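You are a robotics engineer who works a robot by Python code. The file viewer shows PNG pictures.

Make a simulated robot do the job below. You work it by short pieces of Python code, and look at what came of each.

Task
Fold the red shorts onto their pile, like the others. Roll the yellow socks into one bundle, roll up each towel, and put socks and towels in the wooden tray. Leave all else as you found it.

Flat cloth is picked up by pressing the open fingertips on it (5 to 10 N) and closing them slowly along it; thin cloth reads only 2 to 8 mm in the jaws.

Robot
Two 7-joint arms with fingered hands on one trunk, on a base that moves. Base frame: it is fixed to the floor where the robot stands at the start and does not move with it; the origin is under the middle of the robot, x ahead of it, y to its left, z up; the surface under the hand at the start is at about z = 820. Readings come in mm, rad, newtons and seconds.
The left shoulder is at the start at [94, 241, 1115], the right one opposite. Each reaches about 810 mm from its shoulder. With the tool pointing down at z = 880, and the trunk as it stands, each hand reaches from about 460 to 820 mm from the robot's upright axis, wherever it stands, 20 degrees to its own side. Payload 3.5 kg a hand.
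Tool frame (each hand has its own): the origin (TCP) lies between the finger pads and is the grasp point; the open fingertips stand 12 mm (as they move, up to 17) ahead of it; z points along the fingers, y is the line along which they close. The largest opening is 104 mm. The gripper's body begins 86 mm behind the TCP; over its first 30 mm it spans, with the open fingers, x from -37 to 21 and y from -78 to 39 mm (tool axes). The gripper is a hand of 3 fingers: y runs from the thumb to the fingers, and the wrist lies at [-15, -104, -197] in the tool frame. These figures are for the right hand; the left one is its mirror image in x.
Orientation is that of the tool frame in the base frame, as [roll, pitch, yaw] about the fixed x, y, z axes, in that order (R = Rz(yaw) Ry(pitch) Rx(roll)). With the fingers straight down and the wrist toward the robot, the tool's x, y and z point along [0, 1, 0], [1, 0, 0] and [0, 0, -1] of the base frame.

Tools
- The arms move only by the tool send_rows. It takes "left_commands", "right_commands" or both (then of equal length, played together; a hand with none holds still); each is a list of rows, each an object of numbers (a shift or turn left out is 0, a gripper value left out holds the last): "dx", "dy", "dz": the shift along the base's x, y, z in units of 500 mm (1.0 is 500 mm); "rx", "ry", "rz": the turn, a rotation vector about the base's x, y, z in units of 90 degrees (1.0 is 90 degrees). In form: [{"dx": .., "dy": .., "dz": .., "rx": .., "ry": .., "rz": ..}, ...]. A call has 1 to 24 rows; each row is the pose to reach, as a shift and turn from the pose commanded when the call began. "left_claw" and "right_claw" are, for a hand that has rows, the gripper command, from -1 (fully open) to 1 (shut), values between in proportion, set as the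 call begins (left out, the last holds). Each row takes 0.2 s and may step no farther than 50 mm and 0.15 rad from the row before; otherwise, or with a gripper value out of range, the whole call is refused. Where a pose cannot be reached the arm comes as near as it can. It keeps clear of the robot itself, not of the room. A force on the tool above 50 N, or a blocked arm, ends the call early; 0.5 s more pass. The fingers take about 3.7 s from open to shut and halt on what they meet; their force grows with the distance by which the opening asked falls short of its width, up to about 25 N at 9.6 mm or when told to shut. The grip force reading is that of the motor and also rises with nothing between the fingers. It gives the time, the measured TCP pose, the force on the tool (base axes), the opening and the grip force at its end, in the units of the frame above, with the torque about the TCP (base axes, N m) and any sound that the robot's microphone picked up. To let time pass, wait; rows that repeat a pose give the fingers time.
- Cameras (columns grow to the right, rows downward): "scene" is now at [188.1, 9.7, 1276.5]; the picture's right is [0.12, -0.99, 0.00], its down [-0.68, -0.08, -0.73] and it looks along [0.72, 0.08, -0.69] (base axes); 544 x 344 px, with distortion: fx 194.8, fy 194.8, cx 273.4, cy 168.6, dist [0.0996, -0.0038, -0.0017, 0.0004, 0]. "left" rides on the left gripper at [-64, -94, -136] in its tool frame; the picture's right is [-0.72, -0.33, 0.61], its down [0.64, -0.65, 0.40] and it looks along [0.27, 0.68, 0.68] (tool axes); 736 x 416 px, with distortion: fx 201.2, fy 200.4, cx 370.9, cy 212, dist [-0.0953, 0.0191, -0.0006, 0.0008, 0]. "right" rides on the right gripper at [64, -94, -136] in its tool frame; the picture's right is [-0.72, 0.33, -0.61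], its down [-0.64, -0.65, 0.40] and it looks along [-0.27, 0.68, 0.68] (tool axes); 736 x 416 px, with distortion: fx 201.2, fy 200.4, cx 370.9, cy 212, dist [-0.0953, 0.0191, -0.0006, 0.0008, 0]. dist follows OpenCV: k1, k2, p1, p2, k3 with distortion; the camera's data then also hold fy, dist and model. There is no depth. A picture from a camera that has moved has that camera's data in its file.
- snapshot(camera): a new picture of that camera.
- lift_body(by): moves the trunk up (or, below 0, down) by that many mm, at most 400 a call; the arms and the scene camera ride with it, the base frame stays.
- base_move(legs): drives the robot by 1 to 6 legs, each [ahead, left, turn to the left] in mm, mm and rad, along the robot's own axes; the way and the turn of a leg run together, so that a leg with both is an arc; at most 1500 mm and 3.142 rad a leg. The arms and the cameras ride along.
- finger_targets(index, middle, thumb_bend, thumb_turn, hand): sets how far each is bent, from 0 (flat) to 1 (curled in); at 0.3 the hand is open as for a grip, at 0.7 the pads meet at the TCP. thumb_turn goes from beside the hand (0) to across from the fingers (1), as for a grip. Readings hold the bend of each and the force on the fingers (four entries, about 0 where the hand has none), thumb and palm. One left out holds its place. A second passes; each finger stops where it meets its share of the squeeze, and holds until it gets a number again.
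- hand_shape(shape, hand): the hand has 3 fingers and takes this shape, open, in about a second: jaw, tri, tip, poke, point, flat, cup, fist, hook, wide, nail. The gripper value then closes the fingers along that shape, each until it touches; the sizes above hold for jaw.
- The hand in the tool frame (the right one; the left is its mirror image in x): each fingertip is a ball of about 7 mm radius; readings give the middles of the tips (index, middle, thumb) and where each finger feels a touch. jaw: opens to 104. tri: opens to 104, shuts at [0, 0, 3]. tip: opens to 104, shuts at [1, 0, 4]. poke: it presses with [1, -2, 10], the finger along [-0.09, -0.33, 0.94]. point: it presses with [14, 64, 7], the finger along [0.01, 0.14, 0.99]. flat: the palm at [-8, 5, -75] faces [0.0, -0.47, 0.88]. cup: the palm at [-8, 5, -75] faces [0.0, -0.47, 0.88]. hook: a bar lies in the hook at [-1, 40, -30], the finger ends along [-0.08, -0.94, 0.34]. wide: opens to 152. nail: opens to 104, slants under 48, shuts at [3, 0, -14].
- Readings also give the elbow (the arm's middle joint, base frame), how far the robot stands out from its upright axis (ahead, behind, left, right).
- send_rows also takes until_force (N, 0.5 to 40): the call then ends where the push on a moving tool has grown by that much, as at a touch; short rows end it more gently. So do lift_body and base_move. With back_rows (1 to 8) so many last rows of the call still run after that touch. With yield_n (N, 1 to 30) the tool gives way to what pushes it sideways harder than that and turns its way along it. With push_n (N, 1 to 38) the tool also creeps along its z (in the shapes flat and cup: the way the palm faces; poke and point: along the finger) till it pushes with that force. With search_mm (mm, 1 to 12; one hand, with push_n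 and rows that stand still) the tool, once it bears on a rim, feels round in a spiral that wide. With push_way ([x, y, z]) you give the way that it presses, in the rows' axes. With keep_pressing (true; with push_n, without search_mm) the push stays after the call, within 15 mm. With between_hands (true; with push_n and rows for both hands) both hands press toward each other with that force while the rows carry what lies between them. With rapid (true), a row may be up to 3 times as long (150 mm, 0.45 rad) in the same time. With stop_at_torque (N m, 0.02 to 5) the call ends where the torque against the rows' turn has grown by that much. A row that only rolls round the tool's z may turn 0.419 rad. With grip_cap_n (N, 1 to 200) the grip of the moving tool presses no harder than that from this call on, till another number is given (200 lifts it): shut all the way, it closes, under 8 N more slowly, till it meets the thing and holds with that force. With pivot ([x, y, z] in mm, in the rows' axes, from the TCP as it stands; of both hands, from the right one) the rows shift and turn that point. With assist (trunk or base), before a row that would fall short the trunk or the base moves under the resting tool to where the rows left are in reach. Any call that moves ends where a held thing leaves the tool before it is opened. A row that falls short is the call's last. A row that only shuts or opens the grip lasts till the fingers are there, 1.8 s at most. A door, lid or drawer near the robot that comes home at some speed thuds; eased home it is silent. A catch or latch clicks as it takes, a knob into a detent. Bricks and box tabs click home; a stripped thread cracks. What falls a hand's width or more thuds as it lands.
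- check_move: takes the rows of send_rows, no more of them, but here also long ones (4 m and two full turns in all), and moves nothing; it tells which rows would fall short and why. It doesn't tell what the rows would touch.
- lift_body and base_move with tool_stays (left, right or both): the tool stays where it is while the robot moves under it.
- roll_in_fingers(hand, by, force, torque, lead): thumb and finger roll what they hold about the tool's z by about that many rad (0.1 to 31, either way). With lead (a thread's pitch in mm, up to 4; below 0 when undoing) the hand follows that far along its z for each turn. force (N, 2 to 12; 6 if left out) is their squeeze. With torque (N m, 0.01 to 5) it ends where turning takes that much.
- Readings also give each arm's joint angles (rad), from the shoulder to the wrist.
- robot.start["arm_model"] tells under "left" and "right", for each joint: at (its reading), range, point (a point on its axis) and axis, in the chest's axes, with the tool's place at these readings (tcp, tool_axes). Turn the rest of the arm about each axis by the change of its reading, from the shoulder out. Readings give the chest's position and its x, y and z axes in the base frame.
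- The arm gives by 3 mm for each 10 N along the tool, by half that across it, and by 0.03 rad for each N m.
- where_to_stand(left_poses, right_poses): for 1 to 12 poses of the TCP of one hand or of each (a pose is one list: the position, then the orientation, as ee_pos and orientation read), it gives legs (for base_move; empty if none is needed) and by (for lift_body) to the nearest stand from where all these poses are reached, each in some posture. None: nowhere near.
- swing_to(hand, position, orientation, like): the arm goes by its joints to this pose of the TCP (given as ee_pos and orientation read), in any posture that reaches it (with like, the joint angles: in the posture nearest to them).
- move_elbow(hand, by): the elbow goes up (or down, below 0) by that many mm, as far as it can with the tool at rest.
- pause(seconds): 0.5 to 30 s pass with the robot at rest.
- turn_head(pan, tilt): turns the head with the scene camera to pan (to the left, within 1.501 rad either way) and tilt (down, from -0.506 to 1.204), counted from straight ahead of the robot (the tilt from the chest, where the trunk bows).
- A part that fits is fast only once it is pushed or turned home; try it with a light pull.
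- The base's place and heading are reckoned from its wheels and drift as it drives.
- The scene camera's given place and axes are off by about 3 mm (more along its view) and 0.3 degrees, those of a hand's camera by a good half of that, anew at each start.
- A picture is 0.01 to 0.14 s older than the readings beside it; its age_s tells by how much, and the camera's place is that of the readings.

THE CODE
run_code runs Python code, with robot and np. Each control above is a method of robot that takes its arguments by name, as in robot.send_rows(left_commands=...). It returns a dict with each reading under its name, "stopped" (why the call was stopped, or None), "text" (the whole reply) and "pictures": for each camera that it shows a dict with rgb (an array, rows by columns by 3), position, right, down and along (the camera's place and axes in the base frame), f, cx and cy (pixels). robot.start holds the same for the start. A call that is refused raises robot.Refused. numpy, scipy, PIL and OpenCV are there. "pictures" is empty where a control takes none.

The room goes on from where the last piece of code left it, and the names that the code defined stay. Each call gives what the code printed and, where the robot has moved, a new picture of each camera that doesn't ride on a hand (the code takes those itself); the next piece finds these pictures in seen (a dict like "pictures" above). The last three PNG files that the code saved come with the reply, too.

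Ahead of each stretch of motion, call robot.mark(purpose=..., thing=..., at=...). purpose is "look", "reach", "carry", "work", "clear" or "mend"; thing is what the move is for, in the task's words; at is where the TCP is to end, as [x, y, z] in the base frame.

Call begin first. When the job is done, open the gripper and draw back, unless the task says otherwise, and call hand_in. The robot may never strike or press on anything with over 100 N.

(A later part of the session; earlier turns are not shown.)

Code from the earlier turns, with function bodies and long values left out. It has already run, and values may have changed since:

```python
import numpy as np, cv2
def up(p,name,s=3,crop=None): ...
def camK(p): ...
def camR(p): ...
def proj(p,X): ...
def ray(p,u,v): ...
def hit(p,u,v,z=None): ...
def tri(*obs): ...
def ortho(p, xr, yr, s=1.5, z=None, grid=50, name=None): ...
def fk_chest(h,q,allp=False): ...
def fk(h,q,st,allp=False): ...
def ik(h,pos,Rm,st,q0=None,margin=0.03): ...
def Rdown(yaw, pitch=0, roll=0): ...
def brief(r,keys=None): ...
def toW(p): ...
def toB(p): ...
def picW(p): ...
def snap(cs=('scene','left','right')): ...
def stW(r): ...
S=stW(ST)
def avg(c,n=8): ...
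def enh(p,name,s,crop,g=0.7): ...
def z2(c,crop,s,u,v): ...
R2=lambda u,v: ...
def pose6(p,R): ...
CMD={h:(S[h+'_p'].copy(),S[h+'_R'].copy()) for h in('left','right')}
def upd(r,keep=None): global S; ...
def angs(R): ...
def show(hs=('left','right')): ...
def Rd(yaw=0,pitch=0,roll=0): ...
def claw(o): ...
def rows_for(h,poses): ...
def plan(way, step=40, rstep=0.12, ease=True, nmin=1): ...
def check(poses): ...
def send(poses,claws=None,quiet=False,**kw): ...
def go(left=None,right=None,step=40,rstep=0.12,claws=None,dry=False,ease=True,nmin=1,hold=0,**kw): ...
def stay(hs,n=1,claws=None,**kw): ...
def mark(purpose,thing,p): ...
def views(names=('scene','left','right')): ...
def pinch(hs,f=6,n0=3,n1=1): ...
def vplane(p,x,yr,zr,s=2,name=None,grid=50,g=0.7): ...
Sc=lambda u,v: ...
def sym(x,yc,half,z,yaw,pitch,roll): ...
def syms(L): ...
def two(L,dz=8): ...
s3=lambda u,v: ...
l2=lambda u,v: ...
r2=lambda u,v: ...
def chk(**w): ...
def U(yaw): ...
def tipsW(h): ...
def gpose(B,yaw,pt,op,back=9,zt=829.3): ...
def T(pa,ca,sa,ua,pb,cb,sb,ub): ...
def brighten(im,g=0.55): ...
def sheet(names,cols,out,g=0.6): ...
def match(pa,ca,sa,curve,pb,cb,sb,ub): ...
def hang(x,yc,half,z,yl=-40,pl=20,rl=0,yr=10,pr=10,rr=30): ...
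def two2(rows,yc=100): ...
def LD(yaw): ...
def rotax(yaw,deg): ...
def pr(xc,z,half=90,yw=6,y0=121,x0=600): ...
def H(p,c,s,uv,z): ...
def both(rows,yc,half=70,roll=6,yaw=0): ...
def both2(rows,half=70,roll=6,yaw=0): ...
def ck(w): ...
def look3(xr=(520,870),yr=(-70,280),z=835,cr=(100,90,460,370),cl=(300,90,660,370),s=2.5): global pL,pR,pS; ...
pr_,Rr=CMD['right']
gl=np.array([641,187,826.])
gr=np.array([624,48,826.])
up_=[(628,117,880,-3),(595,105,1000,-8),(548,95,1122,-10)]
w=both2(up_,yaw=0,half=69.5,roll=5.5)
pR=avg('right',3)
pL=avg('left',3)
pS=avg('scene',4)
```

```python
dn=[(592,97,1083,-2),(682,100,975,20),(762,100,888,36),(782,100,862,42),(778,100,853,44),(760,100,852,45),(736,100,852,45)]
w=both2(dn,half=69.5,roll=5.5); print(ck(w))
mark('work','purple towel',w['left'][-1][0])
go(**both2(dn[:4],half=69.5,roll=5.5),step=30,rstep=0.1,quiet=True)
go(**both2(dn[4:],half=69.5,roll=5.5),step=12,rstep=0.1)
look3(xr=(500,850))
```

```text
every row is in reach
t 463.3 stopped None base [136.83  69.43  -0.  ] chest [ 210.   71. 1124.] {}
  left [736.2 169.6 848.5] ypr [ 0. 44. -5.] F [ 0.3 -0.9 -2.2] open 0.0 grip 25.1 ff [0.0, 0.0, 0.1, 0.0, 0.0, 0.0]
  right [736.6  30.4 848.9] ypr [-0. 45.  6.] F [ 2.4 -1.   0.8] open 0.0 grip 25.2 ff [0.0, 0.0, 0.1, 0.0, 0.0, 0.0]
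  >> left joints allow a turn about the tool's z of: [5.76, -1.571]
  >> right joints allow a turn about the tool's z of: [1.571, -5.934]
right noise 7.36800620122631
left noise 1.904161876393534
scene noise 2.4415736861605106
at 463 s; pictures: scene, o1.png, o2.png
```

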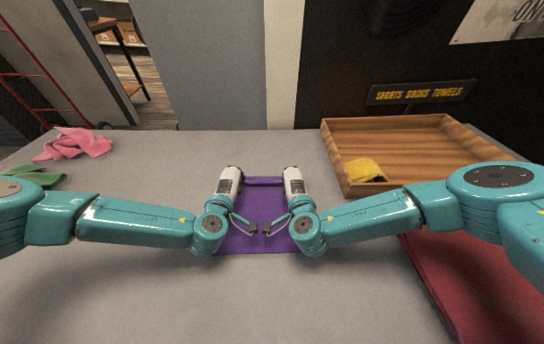

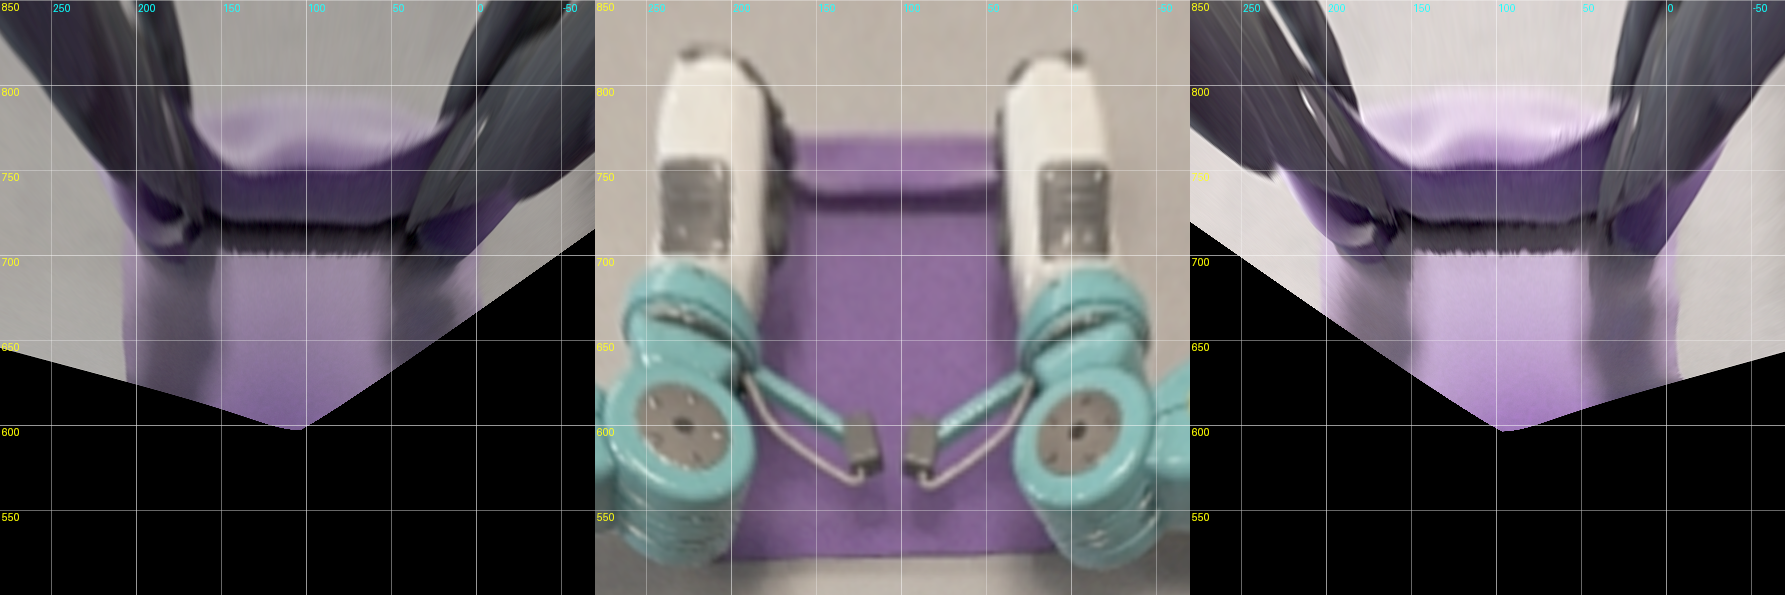

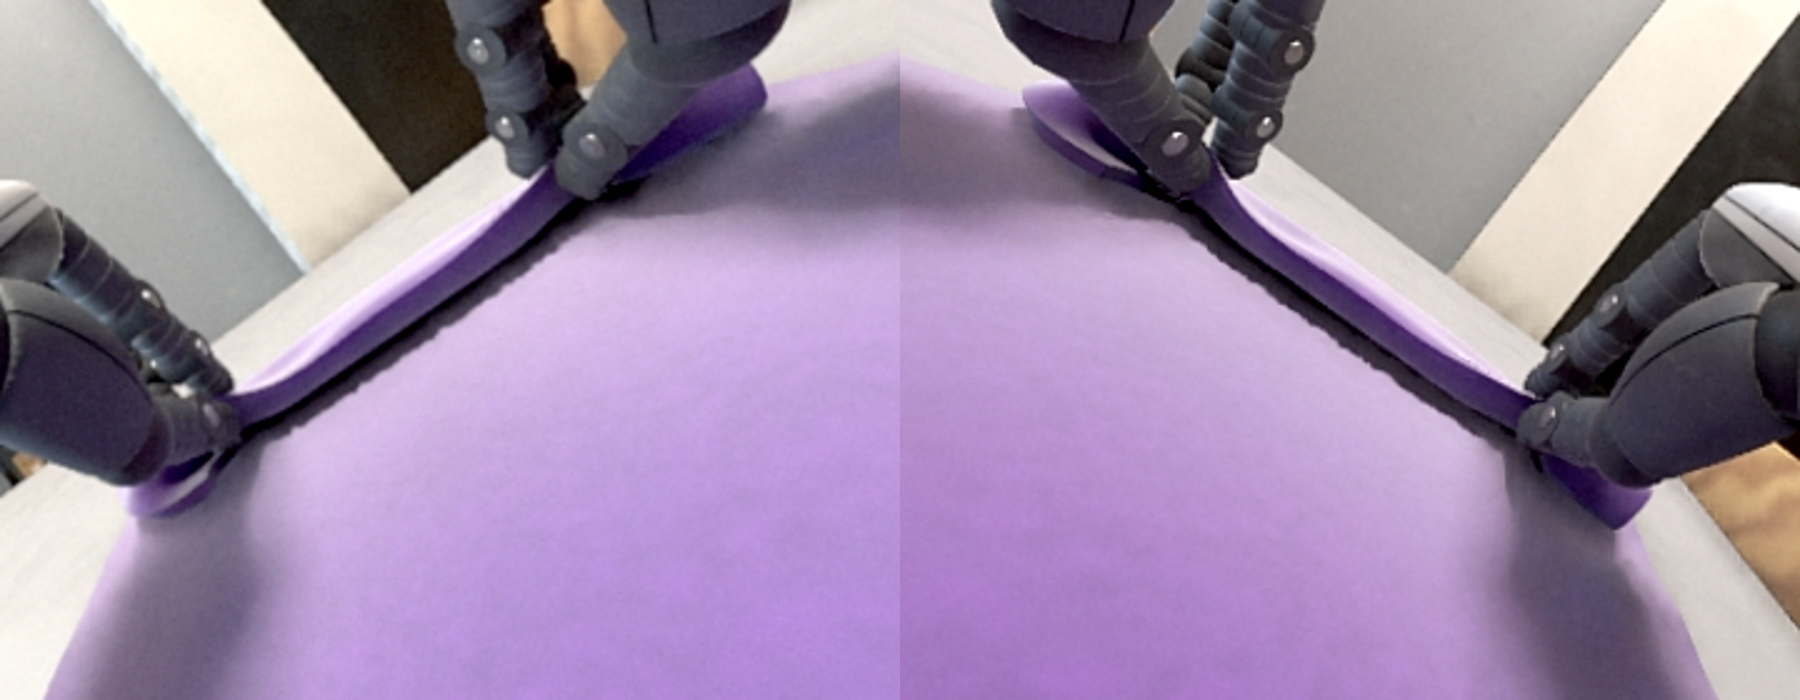

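```python
x=736
mark('clear','purple towel',[x-42,170,868])
go(**both2([(x-2,100,855,45)],half=69.5,roll=5.5),claws={'left':22,'right':22},hold=1,quiet=True)
go(**both2([(x-22,100,858,45),(x-42,100,868,42)],half=69.5,roll=5.5),step=16,quiet=True,ease=False)
mark('reach','purple towel',[745,170,885])
w=both2([(x-38,100,893,25),(x-10,100,898,0),(745,100,885,-22)],half=69.5,roll=5.5); print(ck(w))
go(**w,step=25,rstep=0.14,claws={'left':40,'right':40})
look3(xr=(500,850),z=840)
```

```text
every row is in reach
t 467.4 stopped None base [136.83  69.43  -0.  ] chest [ 210.   71. 1123.] {}
  left [745.4 169.7 881.7] ypr [  0. -23.  -5.] F [1.  0.4 1.3] open 40.0 grip 0.0 ff [0.1, 0.0, 0.0, 0.0, 0.0, 0.0]
  right [745.4  30.7 882. ] ypr [ -0. -22.   5.] F [-0.7 -0.2 -0.1] open 39.6 grip 0.1 ff [0.0, 0.0, 0.1, 0.0, 0.0, 0.1]
  >> left joints allow a turn about the tool's z of: [1.222, -1.047]
  >> right joints allow a turn about the tool's z of: [0.873, -1.222]
right noise 3.674093767419175
left noise 1.805493136845039
scene noise 2.441593279753762
at 467 s; pictures: scene, o1.png, o2.png
```

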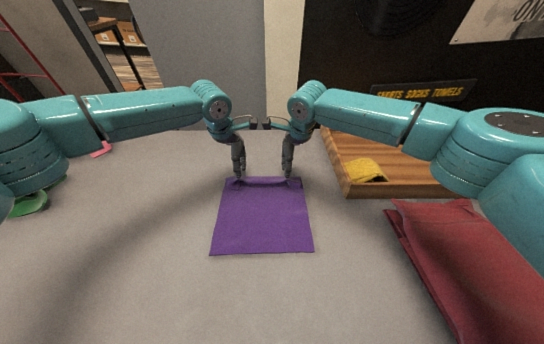

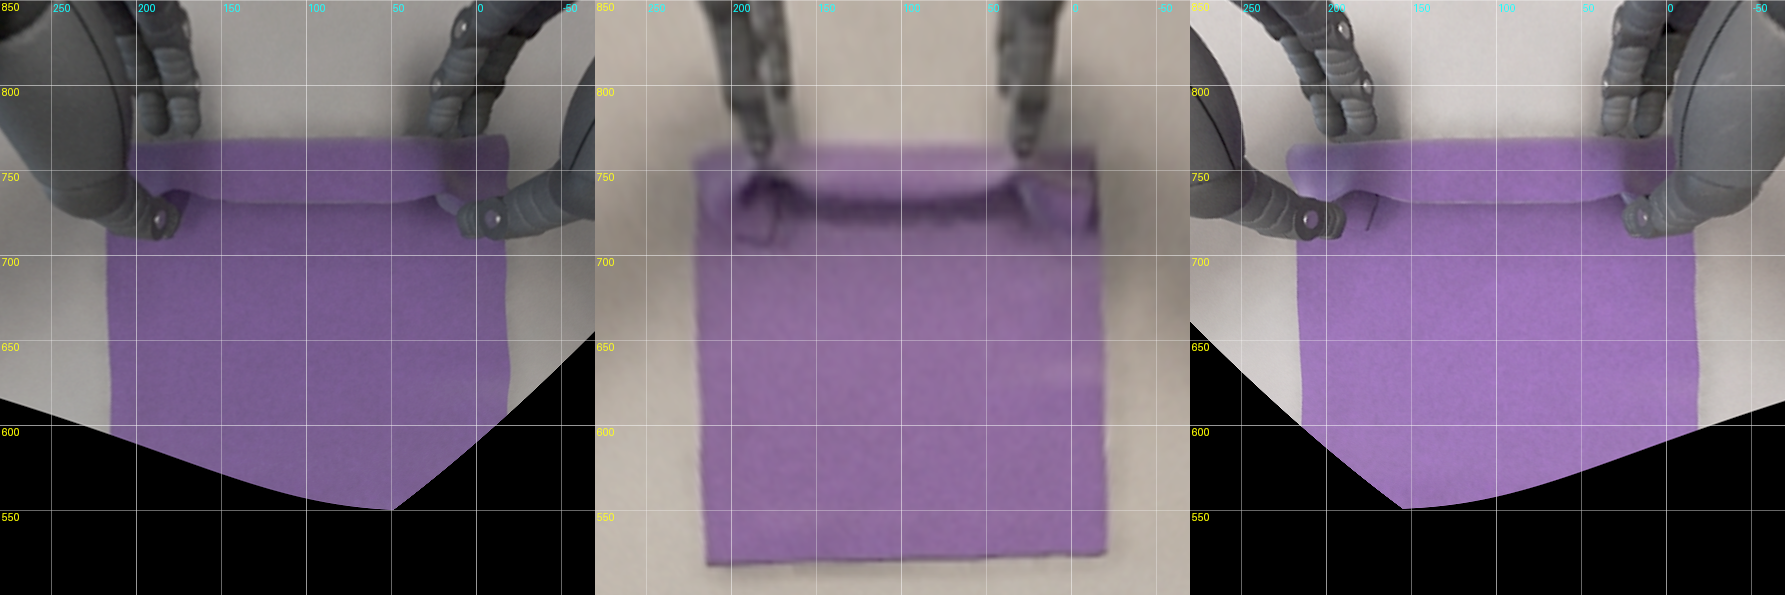

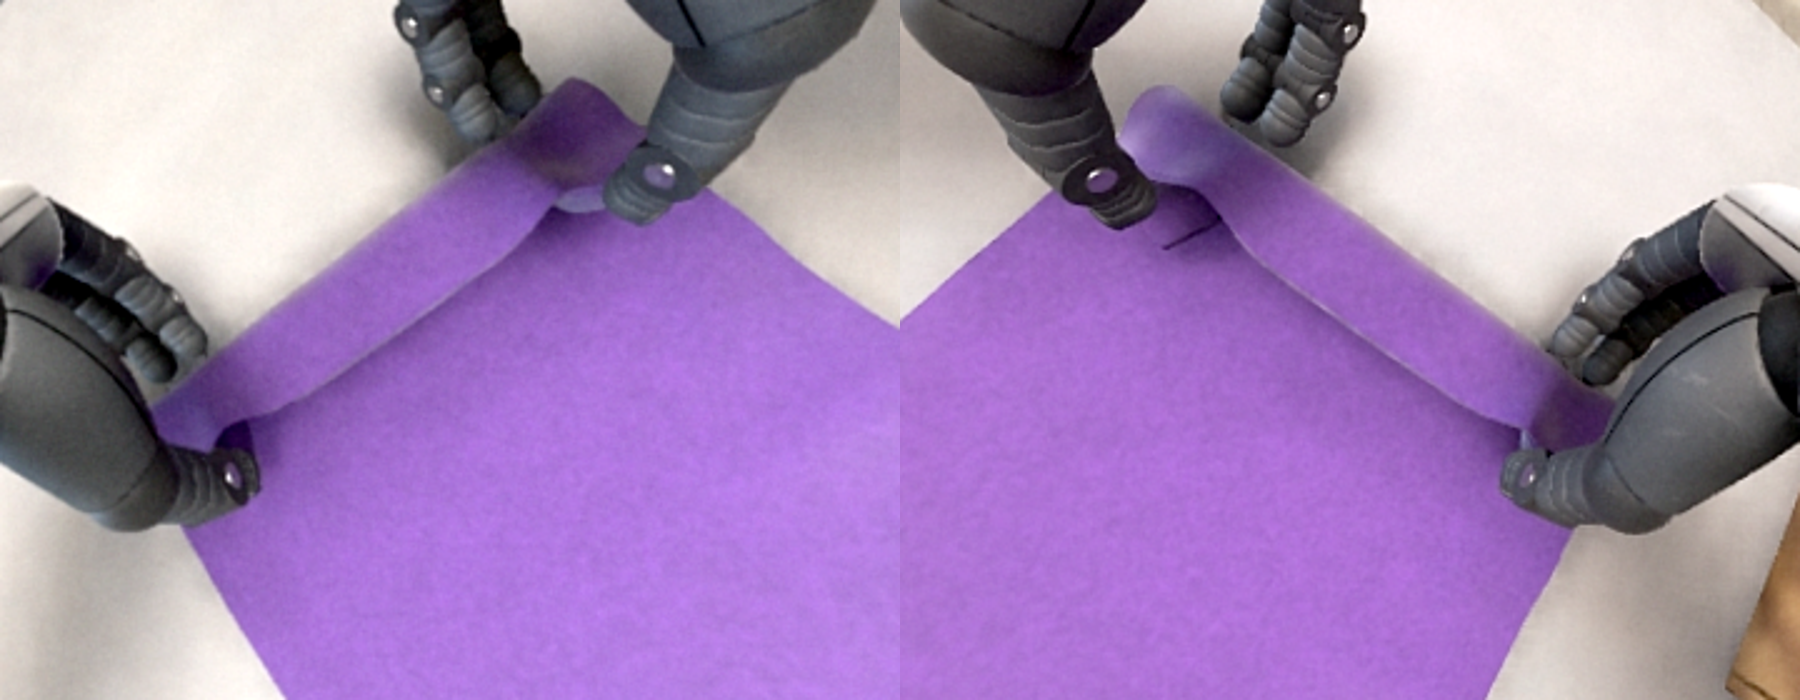

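```python
def gp2(B,pt,op,back=9,zt=829.3):
    r=op/2+9; th=np.radians(-pt)
    return B+back-r*np.cos(th)+3.4*np.sin(th), zt+r*np.sin(th)+3.4*np.cos(th)
gx,gz=gp2(767,-25,36); print(gx,gz)
ZO=3.0  # commanded minus measured height seen so far
print(CMD['left'][0],S['left_p'],CMD['right'][0],S['right_p'])
mark('reach','purple towel',[gx,170,gz])
go(**both2([(gx+2,100,gz+18,-24),(gx,100,gz+ZO+1,-25)],half=69.5,roll=5.5),step=12,claws={'left':36,'right':36})
print(tipsW('left').round(1),tipsW('right').round(1))
look3(xr=(500,850),z=840)
```

```text
752.9665918399288 843.7921395429235
[745.  169.5 885. ] [745.43157178 169.67764081 881.7       ] [745.   30.5 885. ] [745.43778579  30.72714616 882.        ]
t 468.9 stopped None base [136.83  69.43  -0.  ] chest [ 210.   71. 1123.] {}
  left [753.2 169.8 843.7] ypr [  0. -25.  -5.] F [0.8 0.3 2. ] open 37.0 grip 0.0 ff [0.0, 0.0, 0.1, 0.0, 0.1, 0.1]
  right [753.6  30.3 844.5] ypr [ -0. -25.   5.] F [ 0.2 -0.4  0.8] open 35.4 grip 0.0 ff [0.0, 0.0, 0.0, 0.1, 0.0, 0.1]
  >> left joints allow a turn about the tool's z of: [1.047, -0.873]
  >> right joints allow a turn about the tool's z of: [0.698, -1.047]
[[774.3 164.  829.6]
 [773.8 179.9 828.4]
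 [728.9 169.5 852.2]] [[775.3  36.3 831.5]
 [773.6  19.6 830.3]
 [728.3  30.4 852.4]]
right noise 2.9838959726867333
left noise 1.9330646425585285
scene noise 2.453358341883265
at 469 s; pictures: scene, o1.png, o2.png
```

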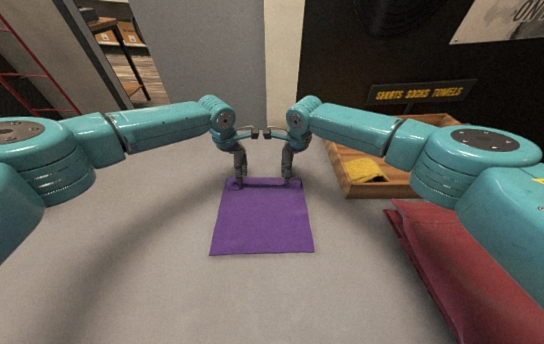

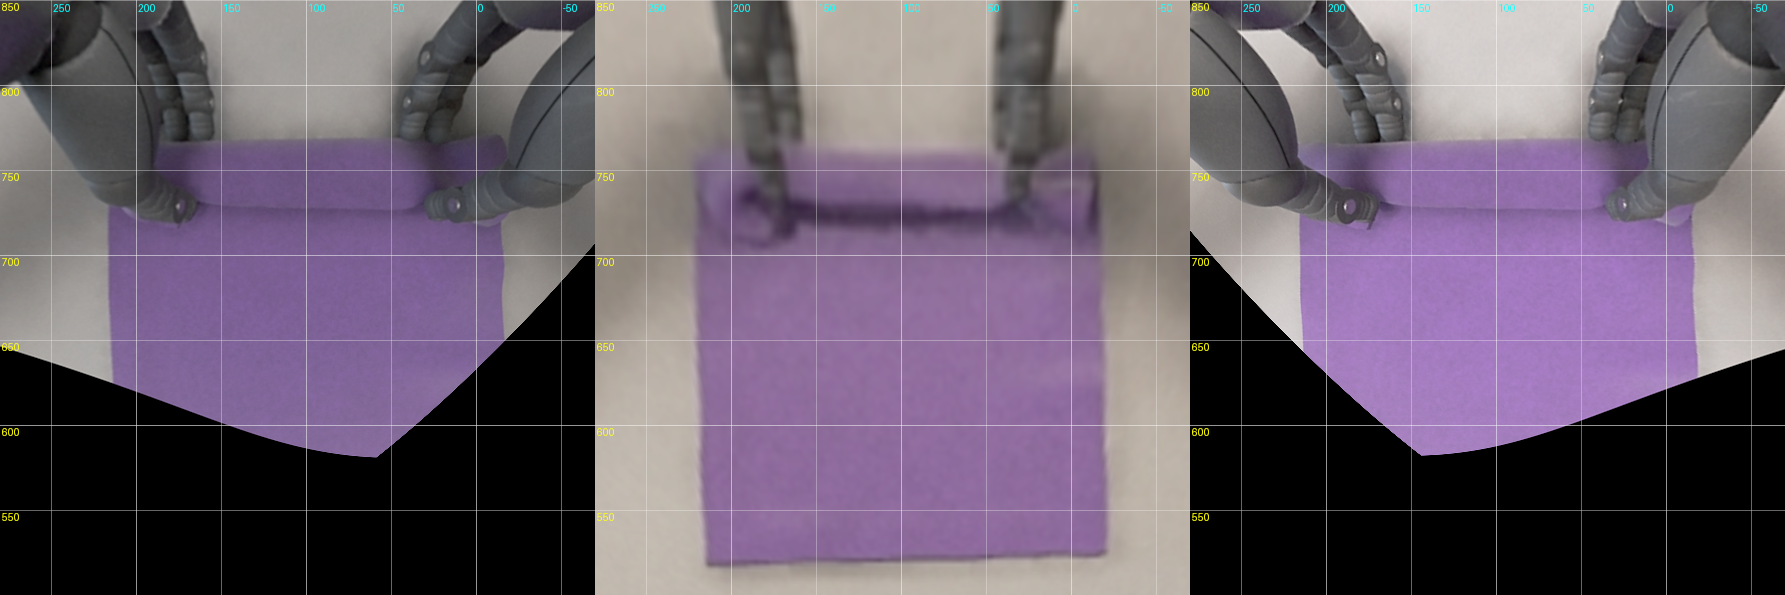

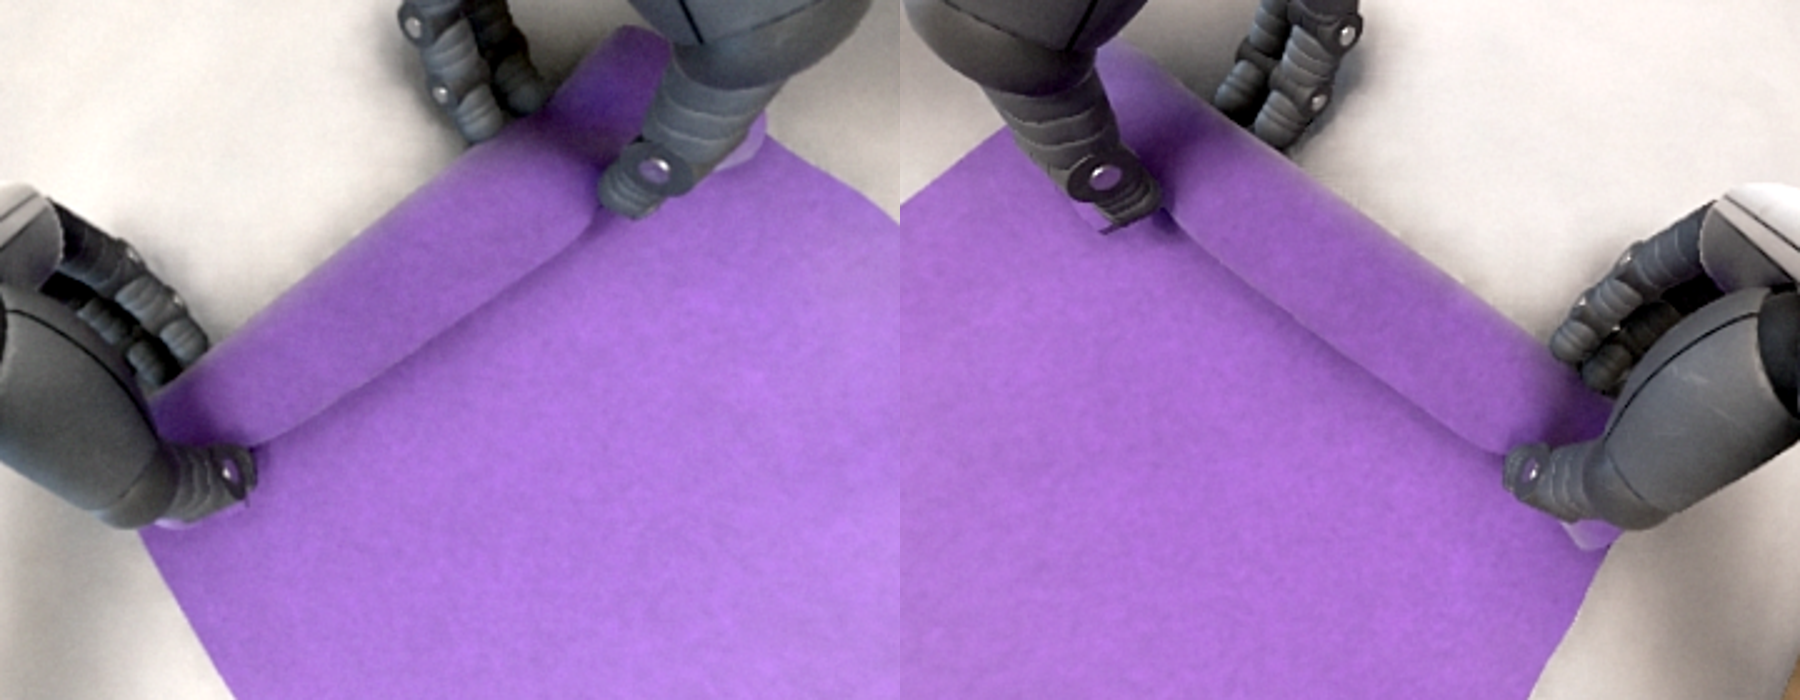

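```python
def sync():
    for h in('left','right'): CMD[h]=(S[h+'_p'].copy(),S[h+'_R'].copy())
sync()
mark('work','purple towel',[747,170,839])
go(**both2([(747,100,839,-25)],half=69.5,roll=5.5),nmin=6,ease=False,hold=1,claws={'left':5,'right':5})
print(tipsW('left').round(1),tipsW('right').round(1))
look3(xr=(500,850),z=840)
```

```text
t 471.0 stopped None base [136.83  69.43  -0.  ] chest [ 210.   71. 1123.] {}
  left [747.6 169.7 839.3] ypr [ -0. -25.  -6.] F [ 1.4 -0.2  2.8] open 4.8 grip 2.7 ff [0.0, 0.0, 0.0, 0.1, 0.0, 0.0]
  right [747.6  30.6 839.7] ypr [  0. -25.   6.] F [ 0.7 -0.4  0.9] open 4.2 grip 1.1 ff [0.0, 0.0, 0.1, 0.1, 0.0, 0.0]
  >> left joints allow a turn about the tool's z of: [1.047, -0.873]
  >> right joints allow a turn about the tool's z of: [0.698, -1.047]
[[753.7 163.  832.5]
 [754.2 180.7 830.2]
 [732.6 168.2 841.9]] [[752.   37.1 834.9]
 [751.9  19.9 833.5]
 [736.5  30.7 841.6]]
right noise 6.281356692447046
left noise 8.444598313823857
scene noise 2.441814152986776
at 471 s; pictures: scene, o1.png, o2.png
```

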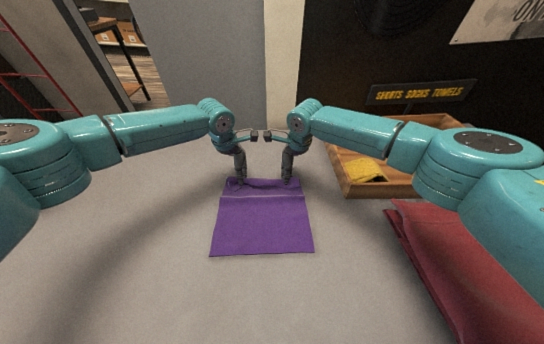

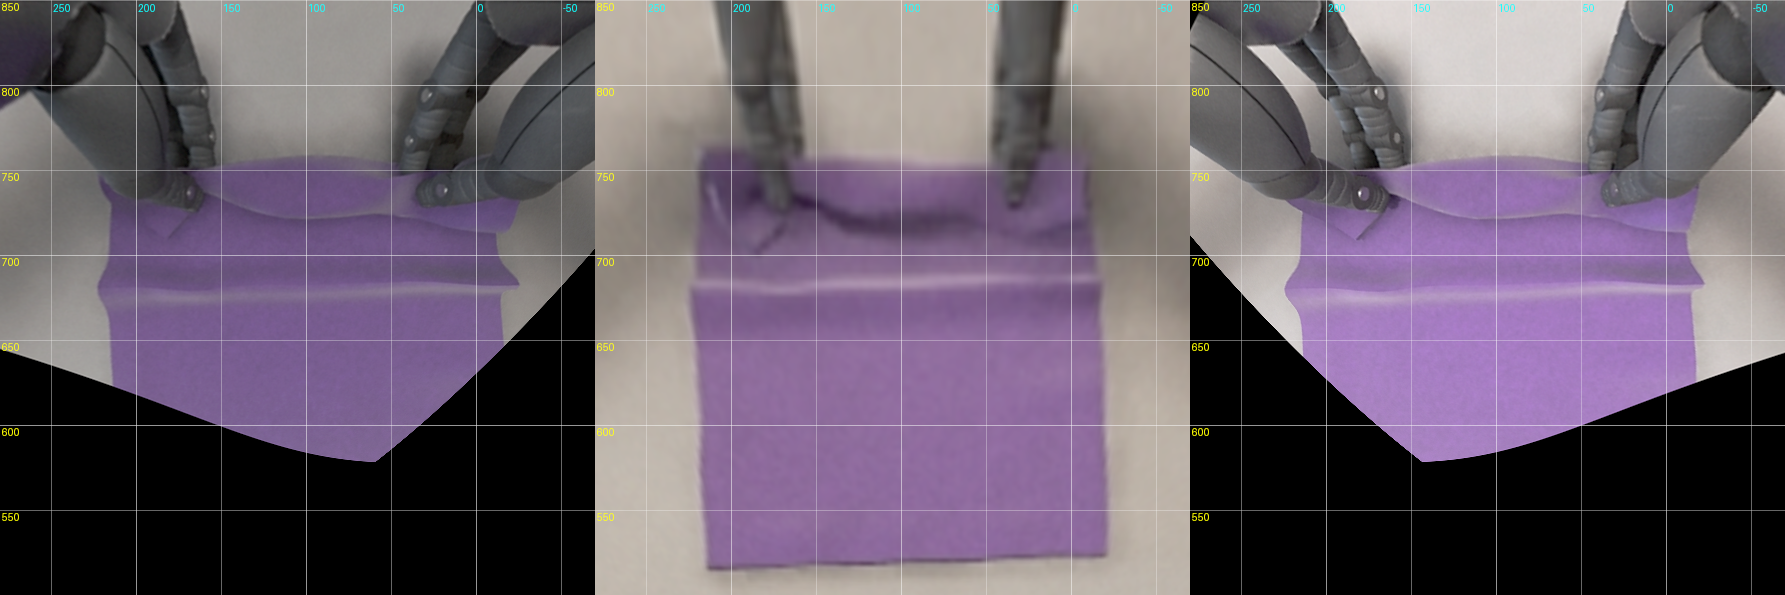

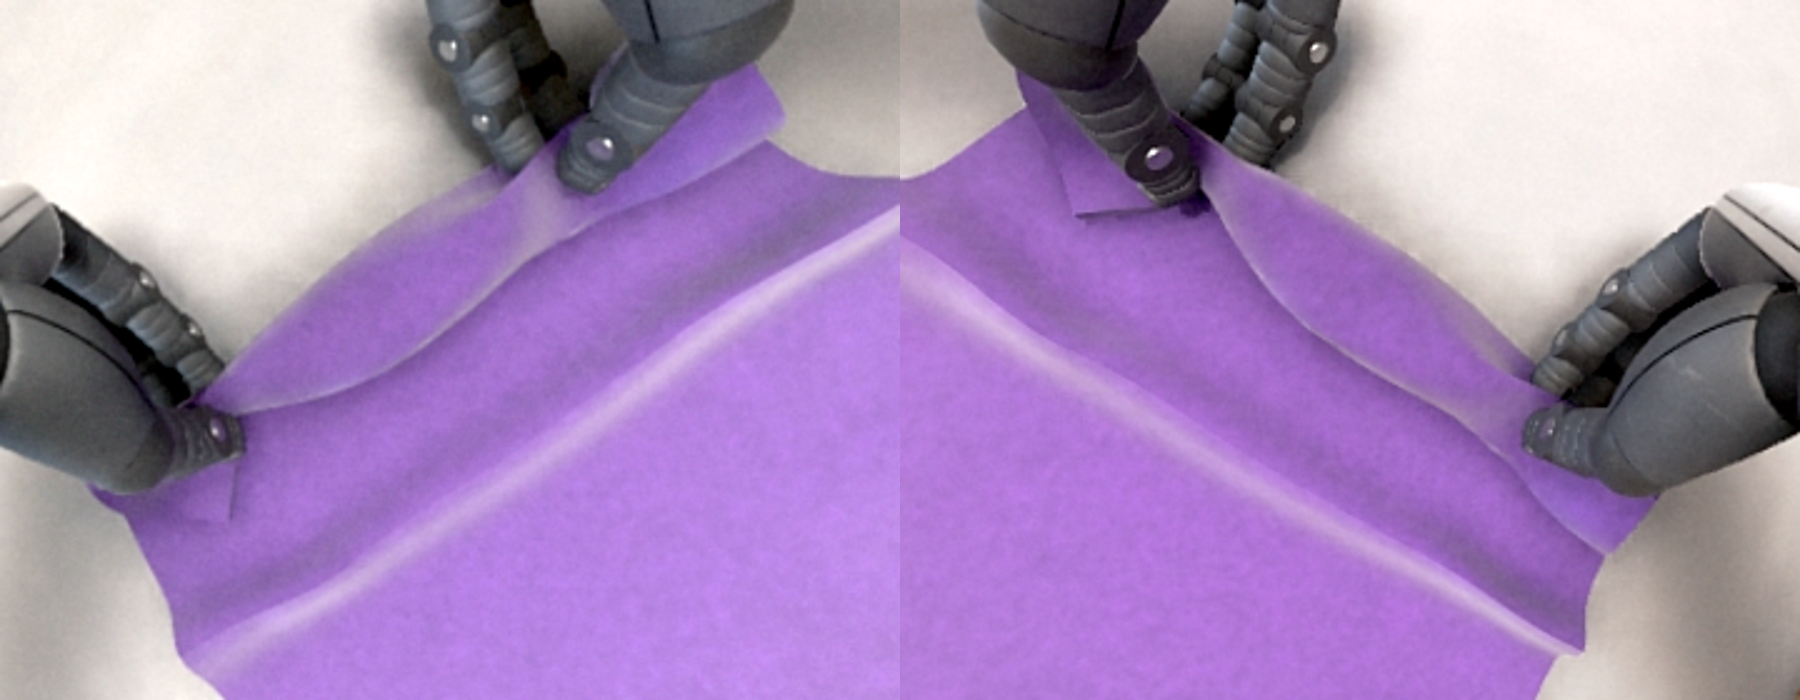

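```python
fl=[(755,100,858,-12),(778,100,866,15),(788,100,858,38),(782,100,852,45),(758,100,851,45)]
w=both2(fl,half=69.5,roll=5.5); print(ck(w))
mark('work','purple towel',w['left'][-1][0])
go(**w,step=14,rstep=0.12)
look3(xr=(500,850),z=840)
```

```text
every row is in reach
t 474.1 stopped None base [136.83  69.43  -0.  ] chest [ 210.   71. 1123.] {}
  left [758.  170.1 851.5] ypr [ 0. 45. -6.] F [ 0.2 -0.9 -2.5] open 4.6 grip 0.4 ff [0.0, 0.1, 0.0, 0.0, 0.0, 0.0]
  right [758.6  30.2 851.1] ypr [ 0. 45.  6.] F [ 2.9 -1.1  1.2] open 2.4 grip 0.2 ff [0.0, 0.1, 0.1, 0.1, 0.1, 0.0]
  >> left joints allow a turn about the tool's z of: [5.76, -1.92]
  >> right joints allow a turn about the tool's z of: [2.618, -5.934]
right noise 2.4291551264632107
left noise 2.629717330337235
scene noise 2.4386916467168263
at 474 s; pictures: scene, o1.png, o2.png
```

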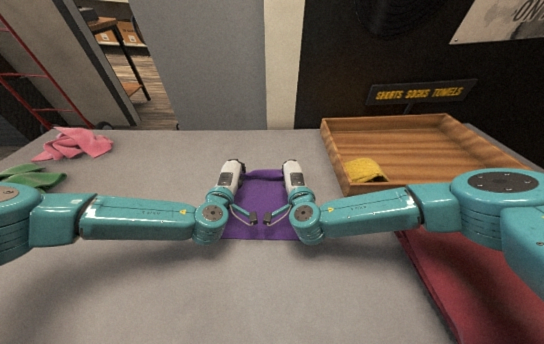

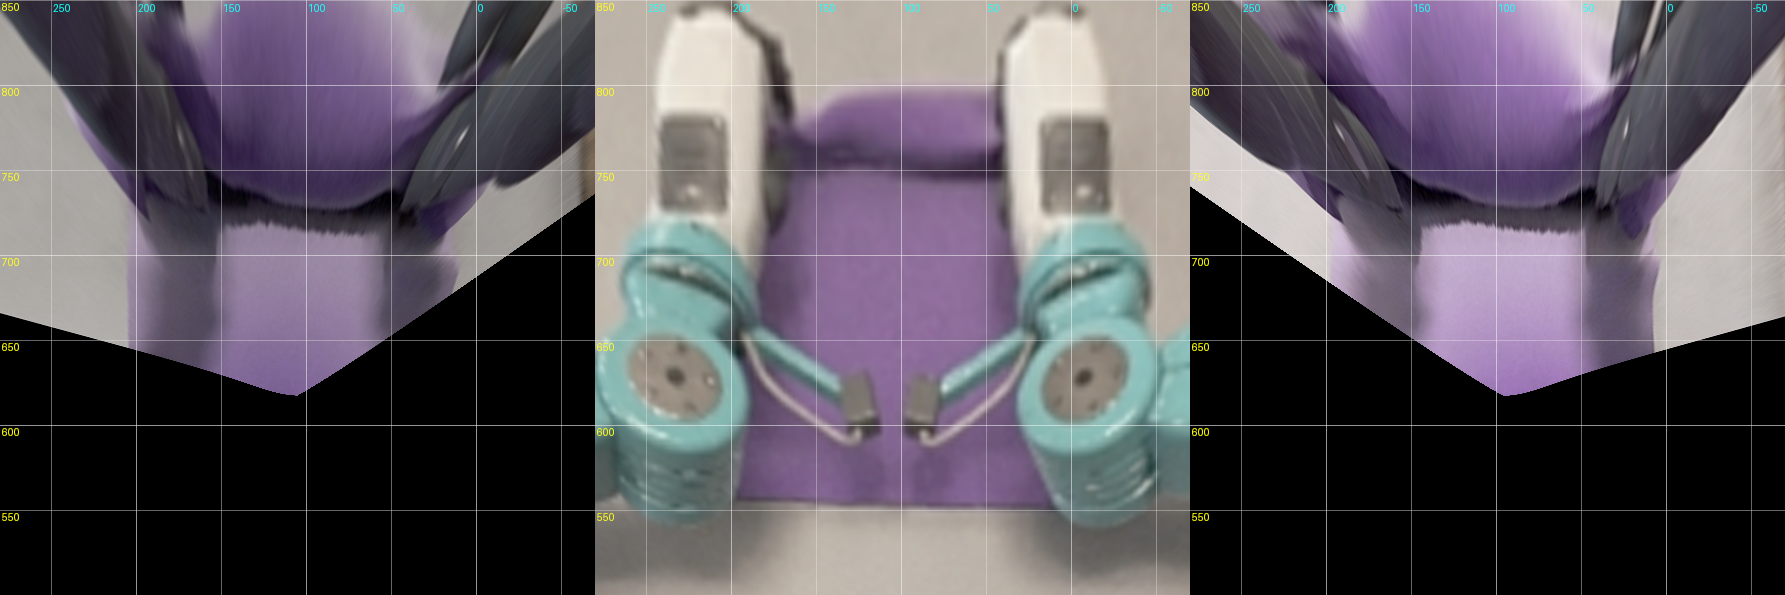

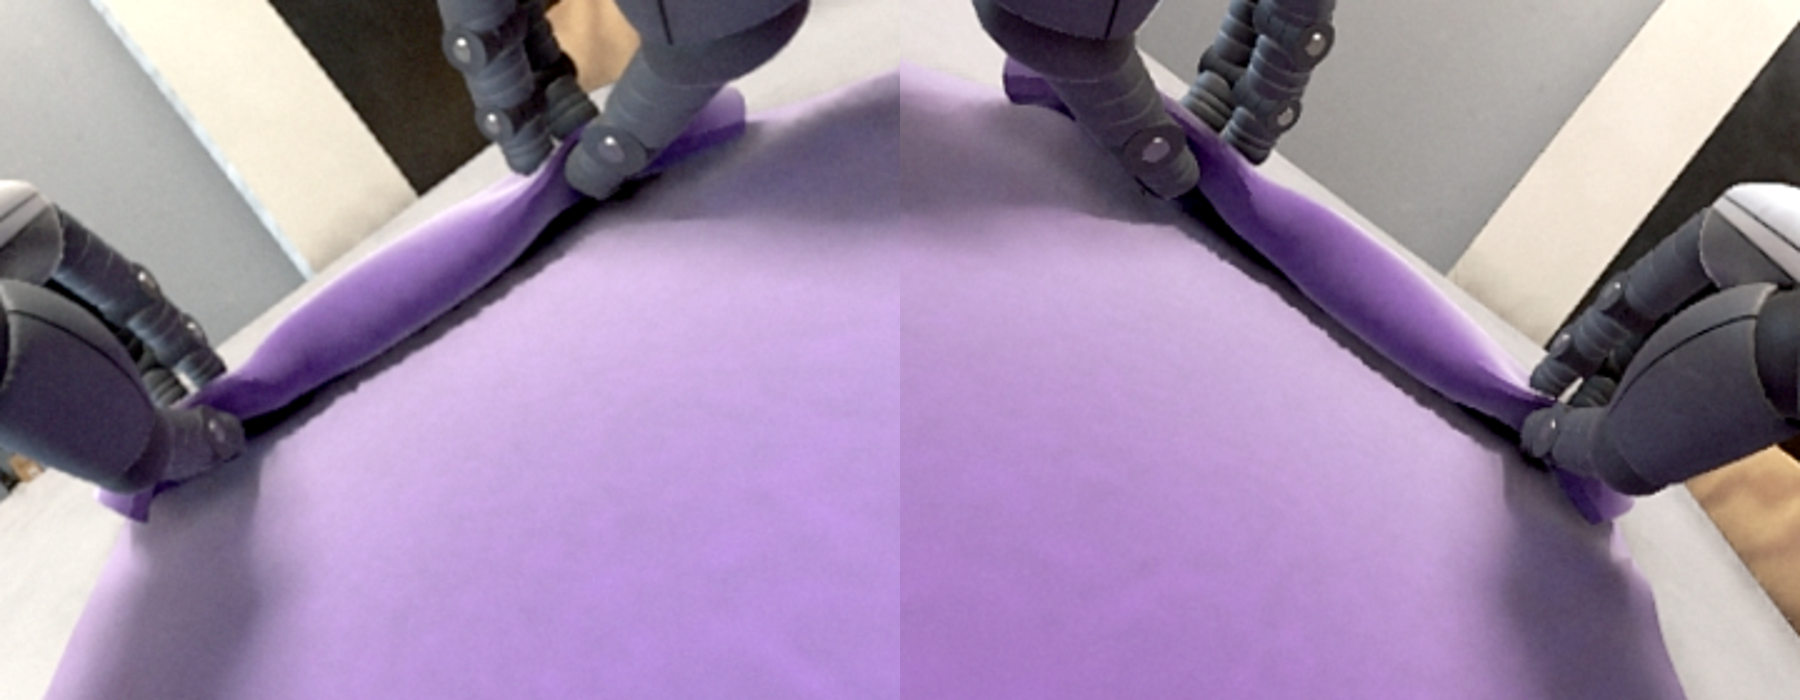

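```python
x=758
mark('clear','purple towel',[x-42,170,868])
go(**both2([(x-2,100,854,45)],half=69.5,roll=5.5),claws={'left':22,'right':22},hold=1,quiet=True)
go(**both2([(x-22,100,856,45),(x-44,100,863,42),(x-44,100,888,34)],half=70,roll=5.5),step=16,quiet=True)
mark('reach','purple towel',[790,178,800])
for h in('left','right'):
    r=robot.hand_shape(shape='flat',hand=h); upd(r,keep=dict(CMD))
show()
print(np.round(S['left_fingertips'],1),np.round(S['right_fingertips'],1))
look3(xr=(500,850),z=840,cr=(60,20,560,400),cl=(200,20,700,400),s=1.8)
```

```text
t 478.5 stopped None base [136.83  69.43  -0.  ] chest [ 210.   71. 1123.] {}
  left [714.1 170.2 888. ] ypr [-0. 34. -5.] F [ 0.  -1.3 -1.5] open 95.9 grip 0.0 ff [0.0, 0.0, 0.0, 0.0, 0.1, 0.0]
  right [714.1  30.1 888. ] ypr [ 0. 34.  6.] F [ 1.3 -0.7  0.4] open 95.9 grip 0.1 ff [0.0, 0.0, 0.0, 0.0, 0.0, 0.1]
[[-12.4  95.5 -24.6]
 [ 10.8 106.3 -18.2]
 [-40.8  57.1 -46. ]] [[ 11.6  94.4 -21.7]
 [-10.6 103.8 -16.8]
 [ 46.2  52.5 -45. ]]
right noise 4.4249767018534
left noise 1.866156502578038
scene noise 2.440200353397173
at 478 s; pictures: scene, o1.png, o2.png
```

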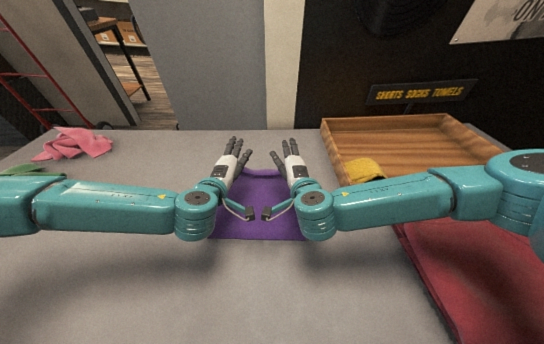

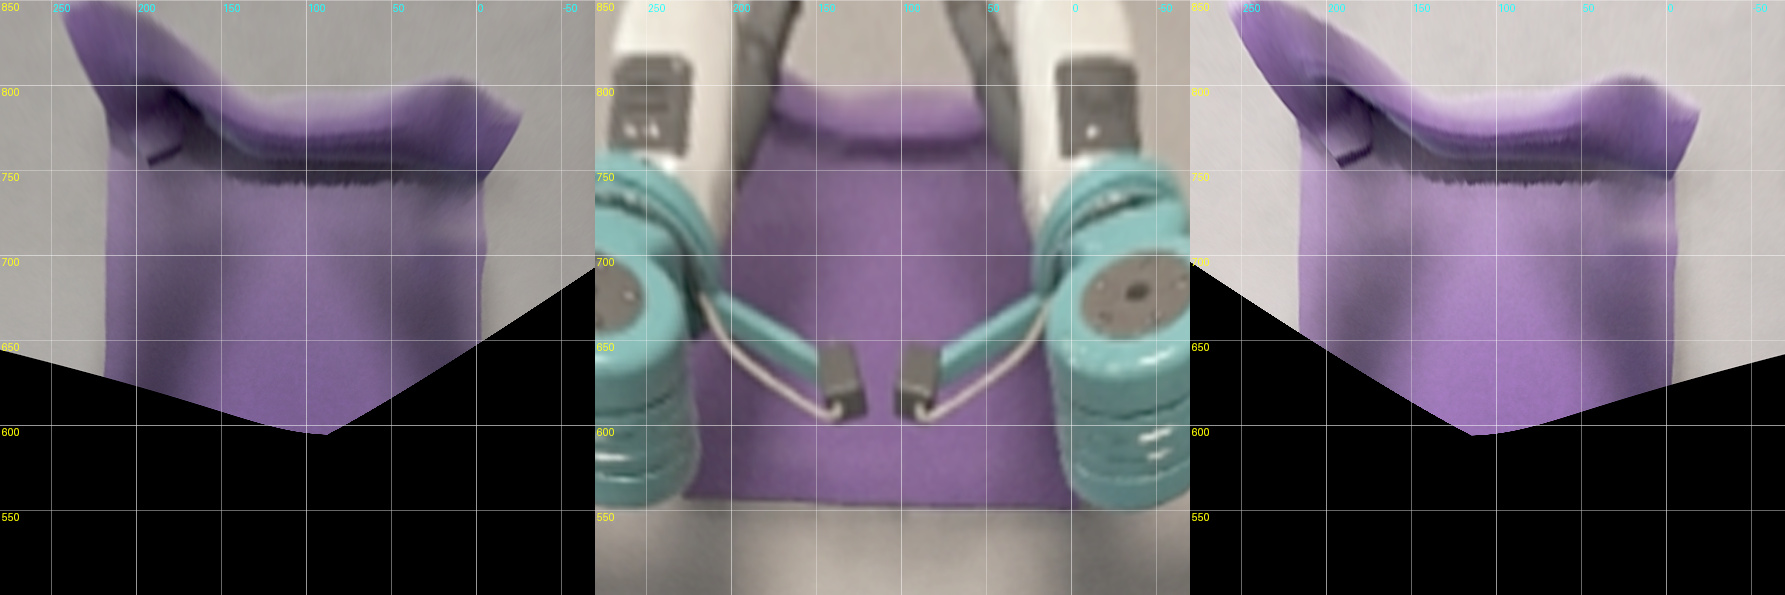

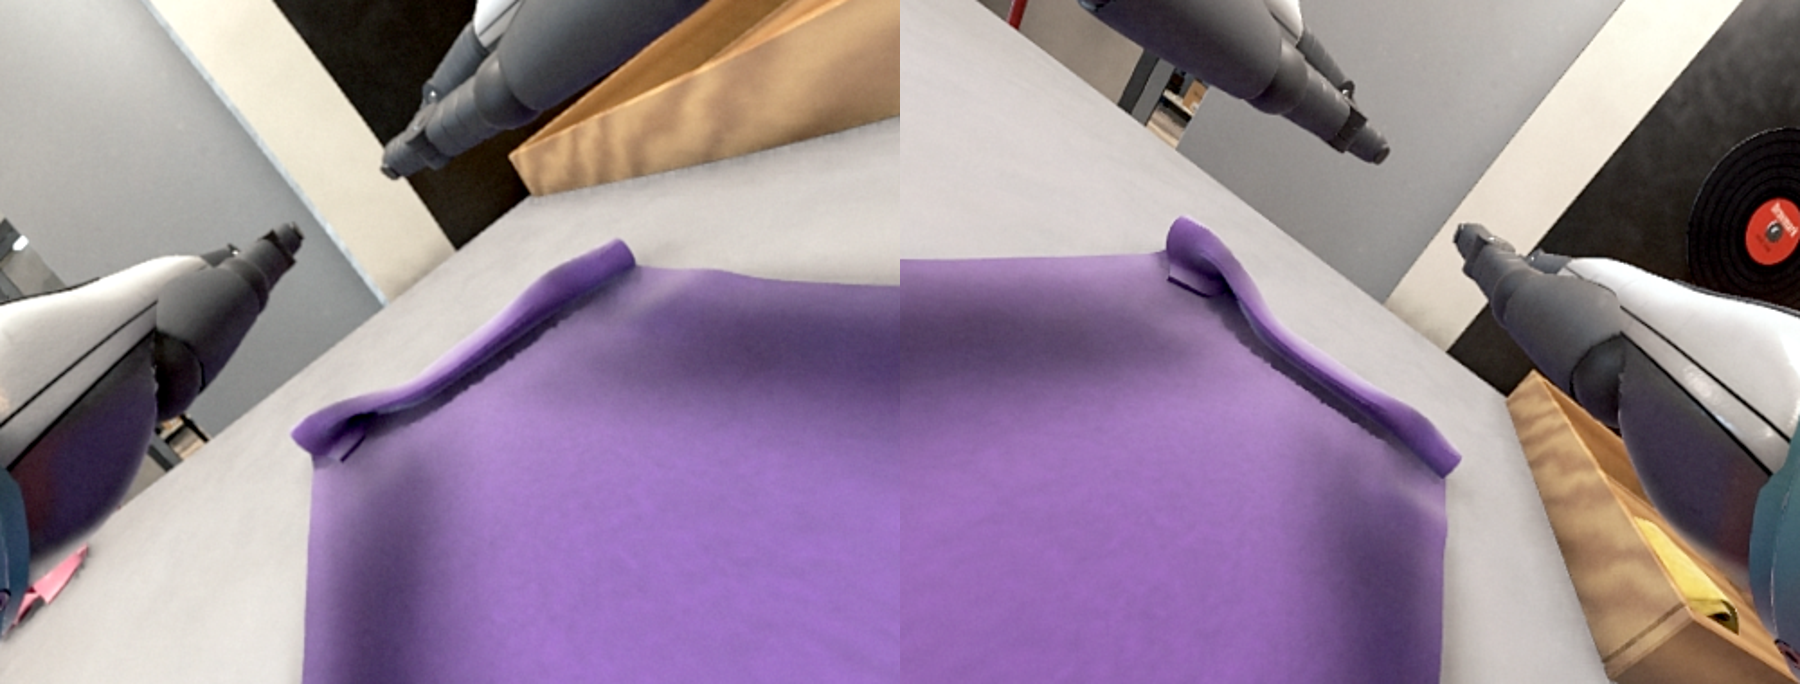

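```python
TIP=np.array([0,100.,-19.7])
def flat2(rows,half=75,yw=6,yaw0=0):
    # rows: fingertip x, centre y, fingertip z, tool pitch
    wl=[];wr=[]
    for x,yc,z,pt in rows:
        c=np.array([x,yc,z],float)
        Rl=Rd(yaw0-yw,pt,0); Rr=Rd(yaw0+yw,pt,0)
        wl.append((c+half*LD(yaw0)-Rl@TIP,Rl)); wr.append((c-half*LD(yaw0)-Rr@TIP,Rr))
    return dict(left=wl,right=wr)
print(tipsW('left').round(1),tipsW('right').round(1))
w=flat2([(852,103,900,22),(860,103,850,16)]); print(ck(w), w['left'][-1][0].round())
print(ck(flat2([(852,103,900,22),(860,103,831,16),(702,103,852,16)])))
mark('reach','purple towel',w['left'][-1][0])
go(**w,step=25)
print(tipsW('left').round(1),tipsW('right').round(1))
look3(xr=(520,870),z=840,cr=(60,20,560,400),cl=(200,20,700,400),s=1.8)
```

```text
[[779.2 159.9 962.4]
 [793.  182.3 961.3]
 [733.9 133.7 961. ]] [[779.9  39.5 959.4]
 [791.6  17.9 958.8]
 [730.2  71.6 958.3]]
every row is in reach [770. 187. 803.]
every row is in reach
t 480.4 stopped None base [136.83  69.43  -0.  ] chest [ 210.   71. 1124.] {}
  left [770.  187.4 803.9] ypr [-6. 16. -0.] F [-0.2 -0.6 -1. ] open 95.9 grip 0.1 ff [0.1, 0.0, 0.0, 0.0, 0.2, 0.0]
  right [769.9  18.2 803.4] ypr [ 6. 16.  0.] F [ 1.  -0.5  0.2] open 95.9 grip 0.1 ff [0.0, 0.1, 0.1, 0.1, 0.0, 0.1]
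  >> left joints allow a turn about the tool's z of: [1.047, -2.269]
  >> right joints allow a turn about the tool's z of: [1.745, -1.047]
[[853.5 166.5 853.6]
 [868.  188.3 850.3]
 [808.  142.8 863.9]] [[854.1  37.9 854.1]
 [867.4  16.9 851.2]
 [807.3  62.7 864.4]]
right noise 6.157834056229097
left noise 2.3474657277731326
scene noise 2.4527972526219792
at 480 s; pictures: scene, o1.png, o2.png
```

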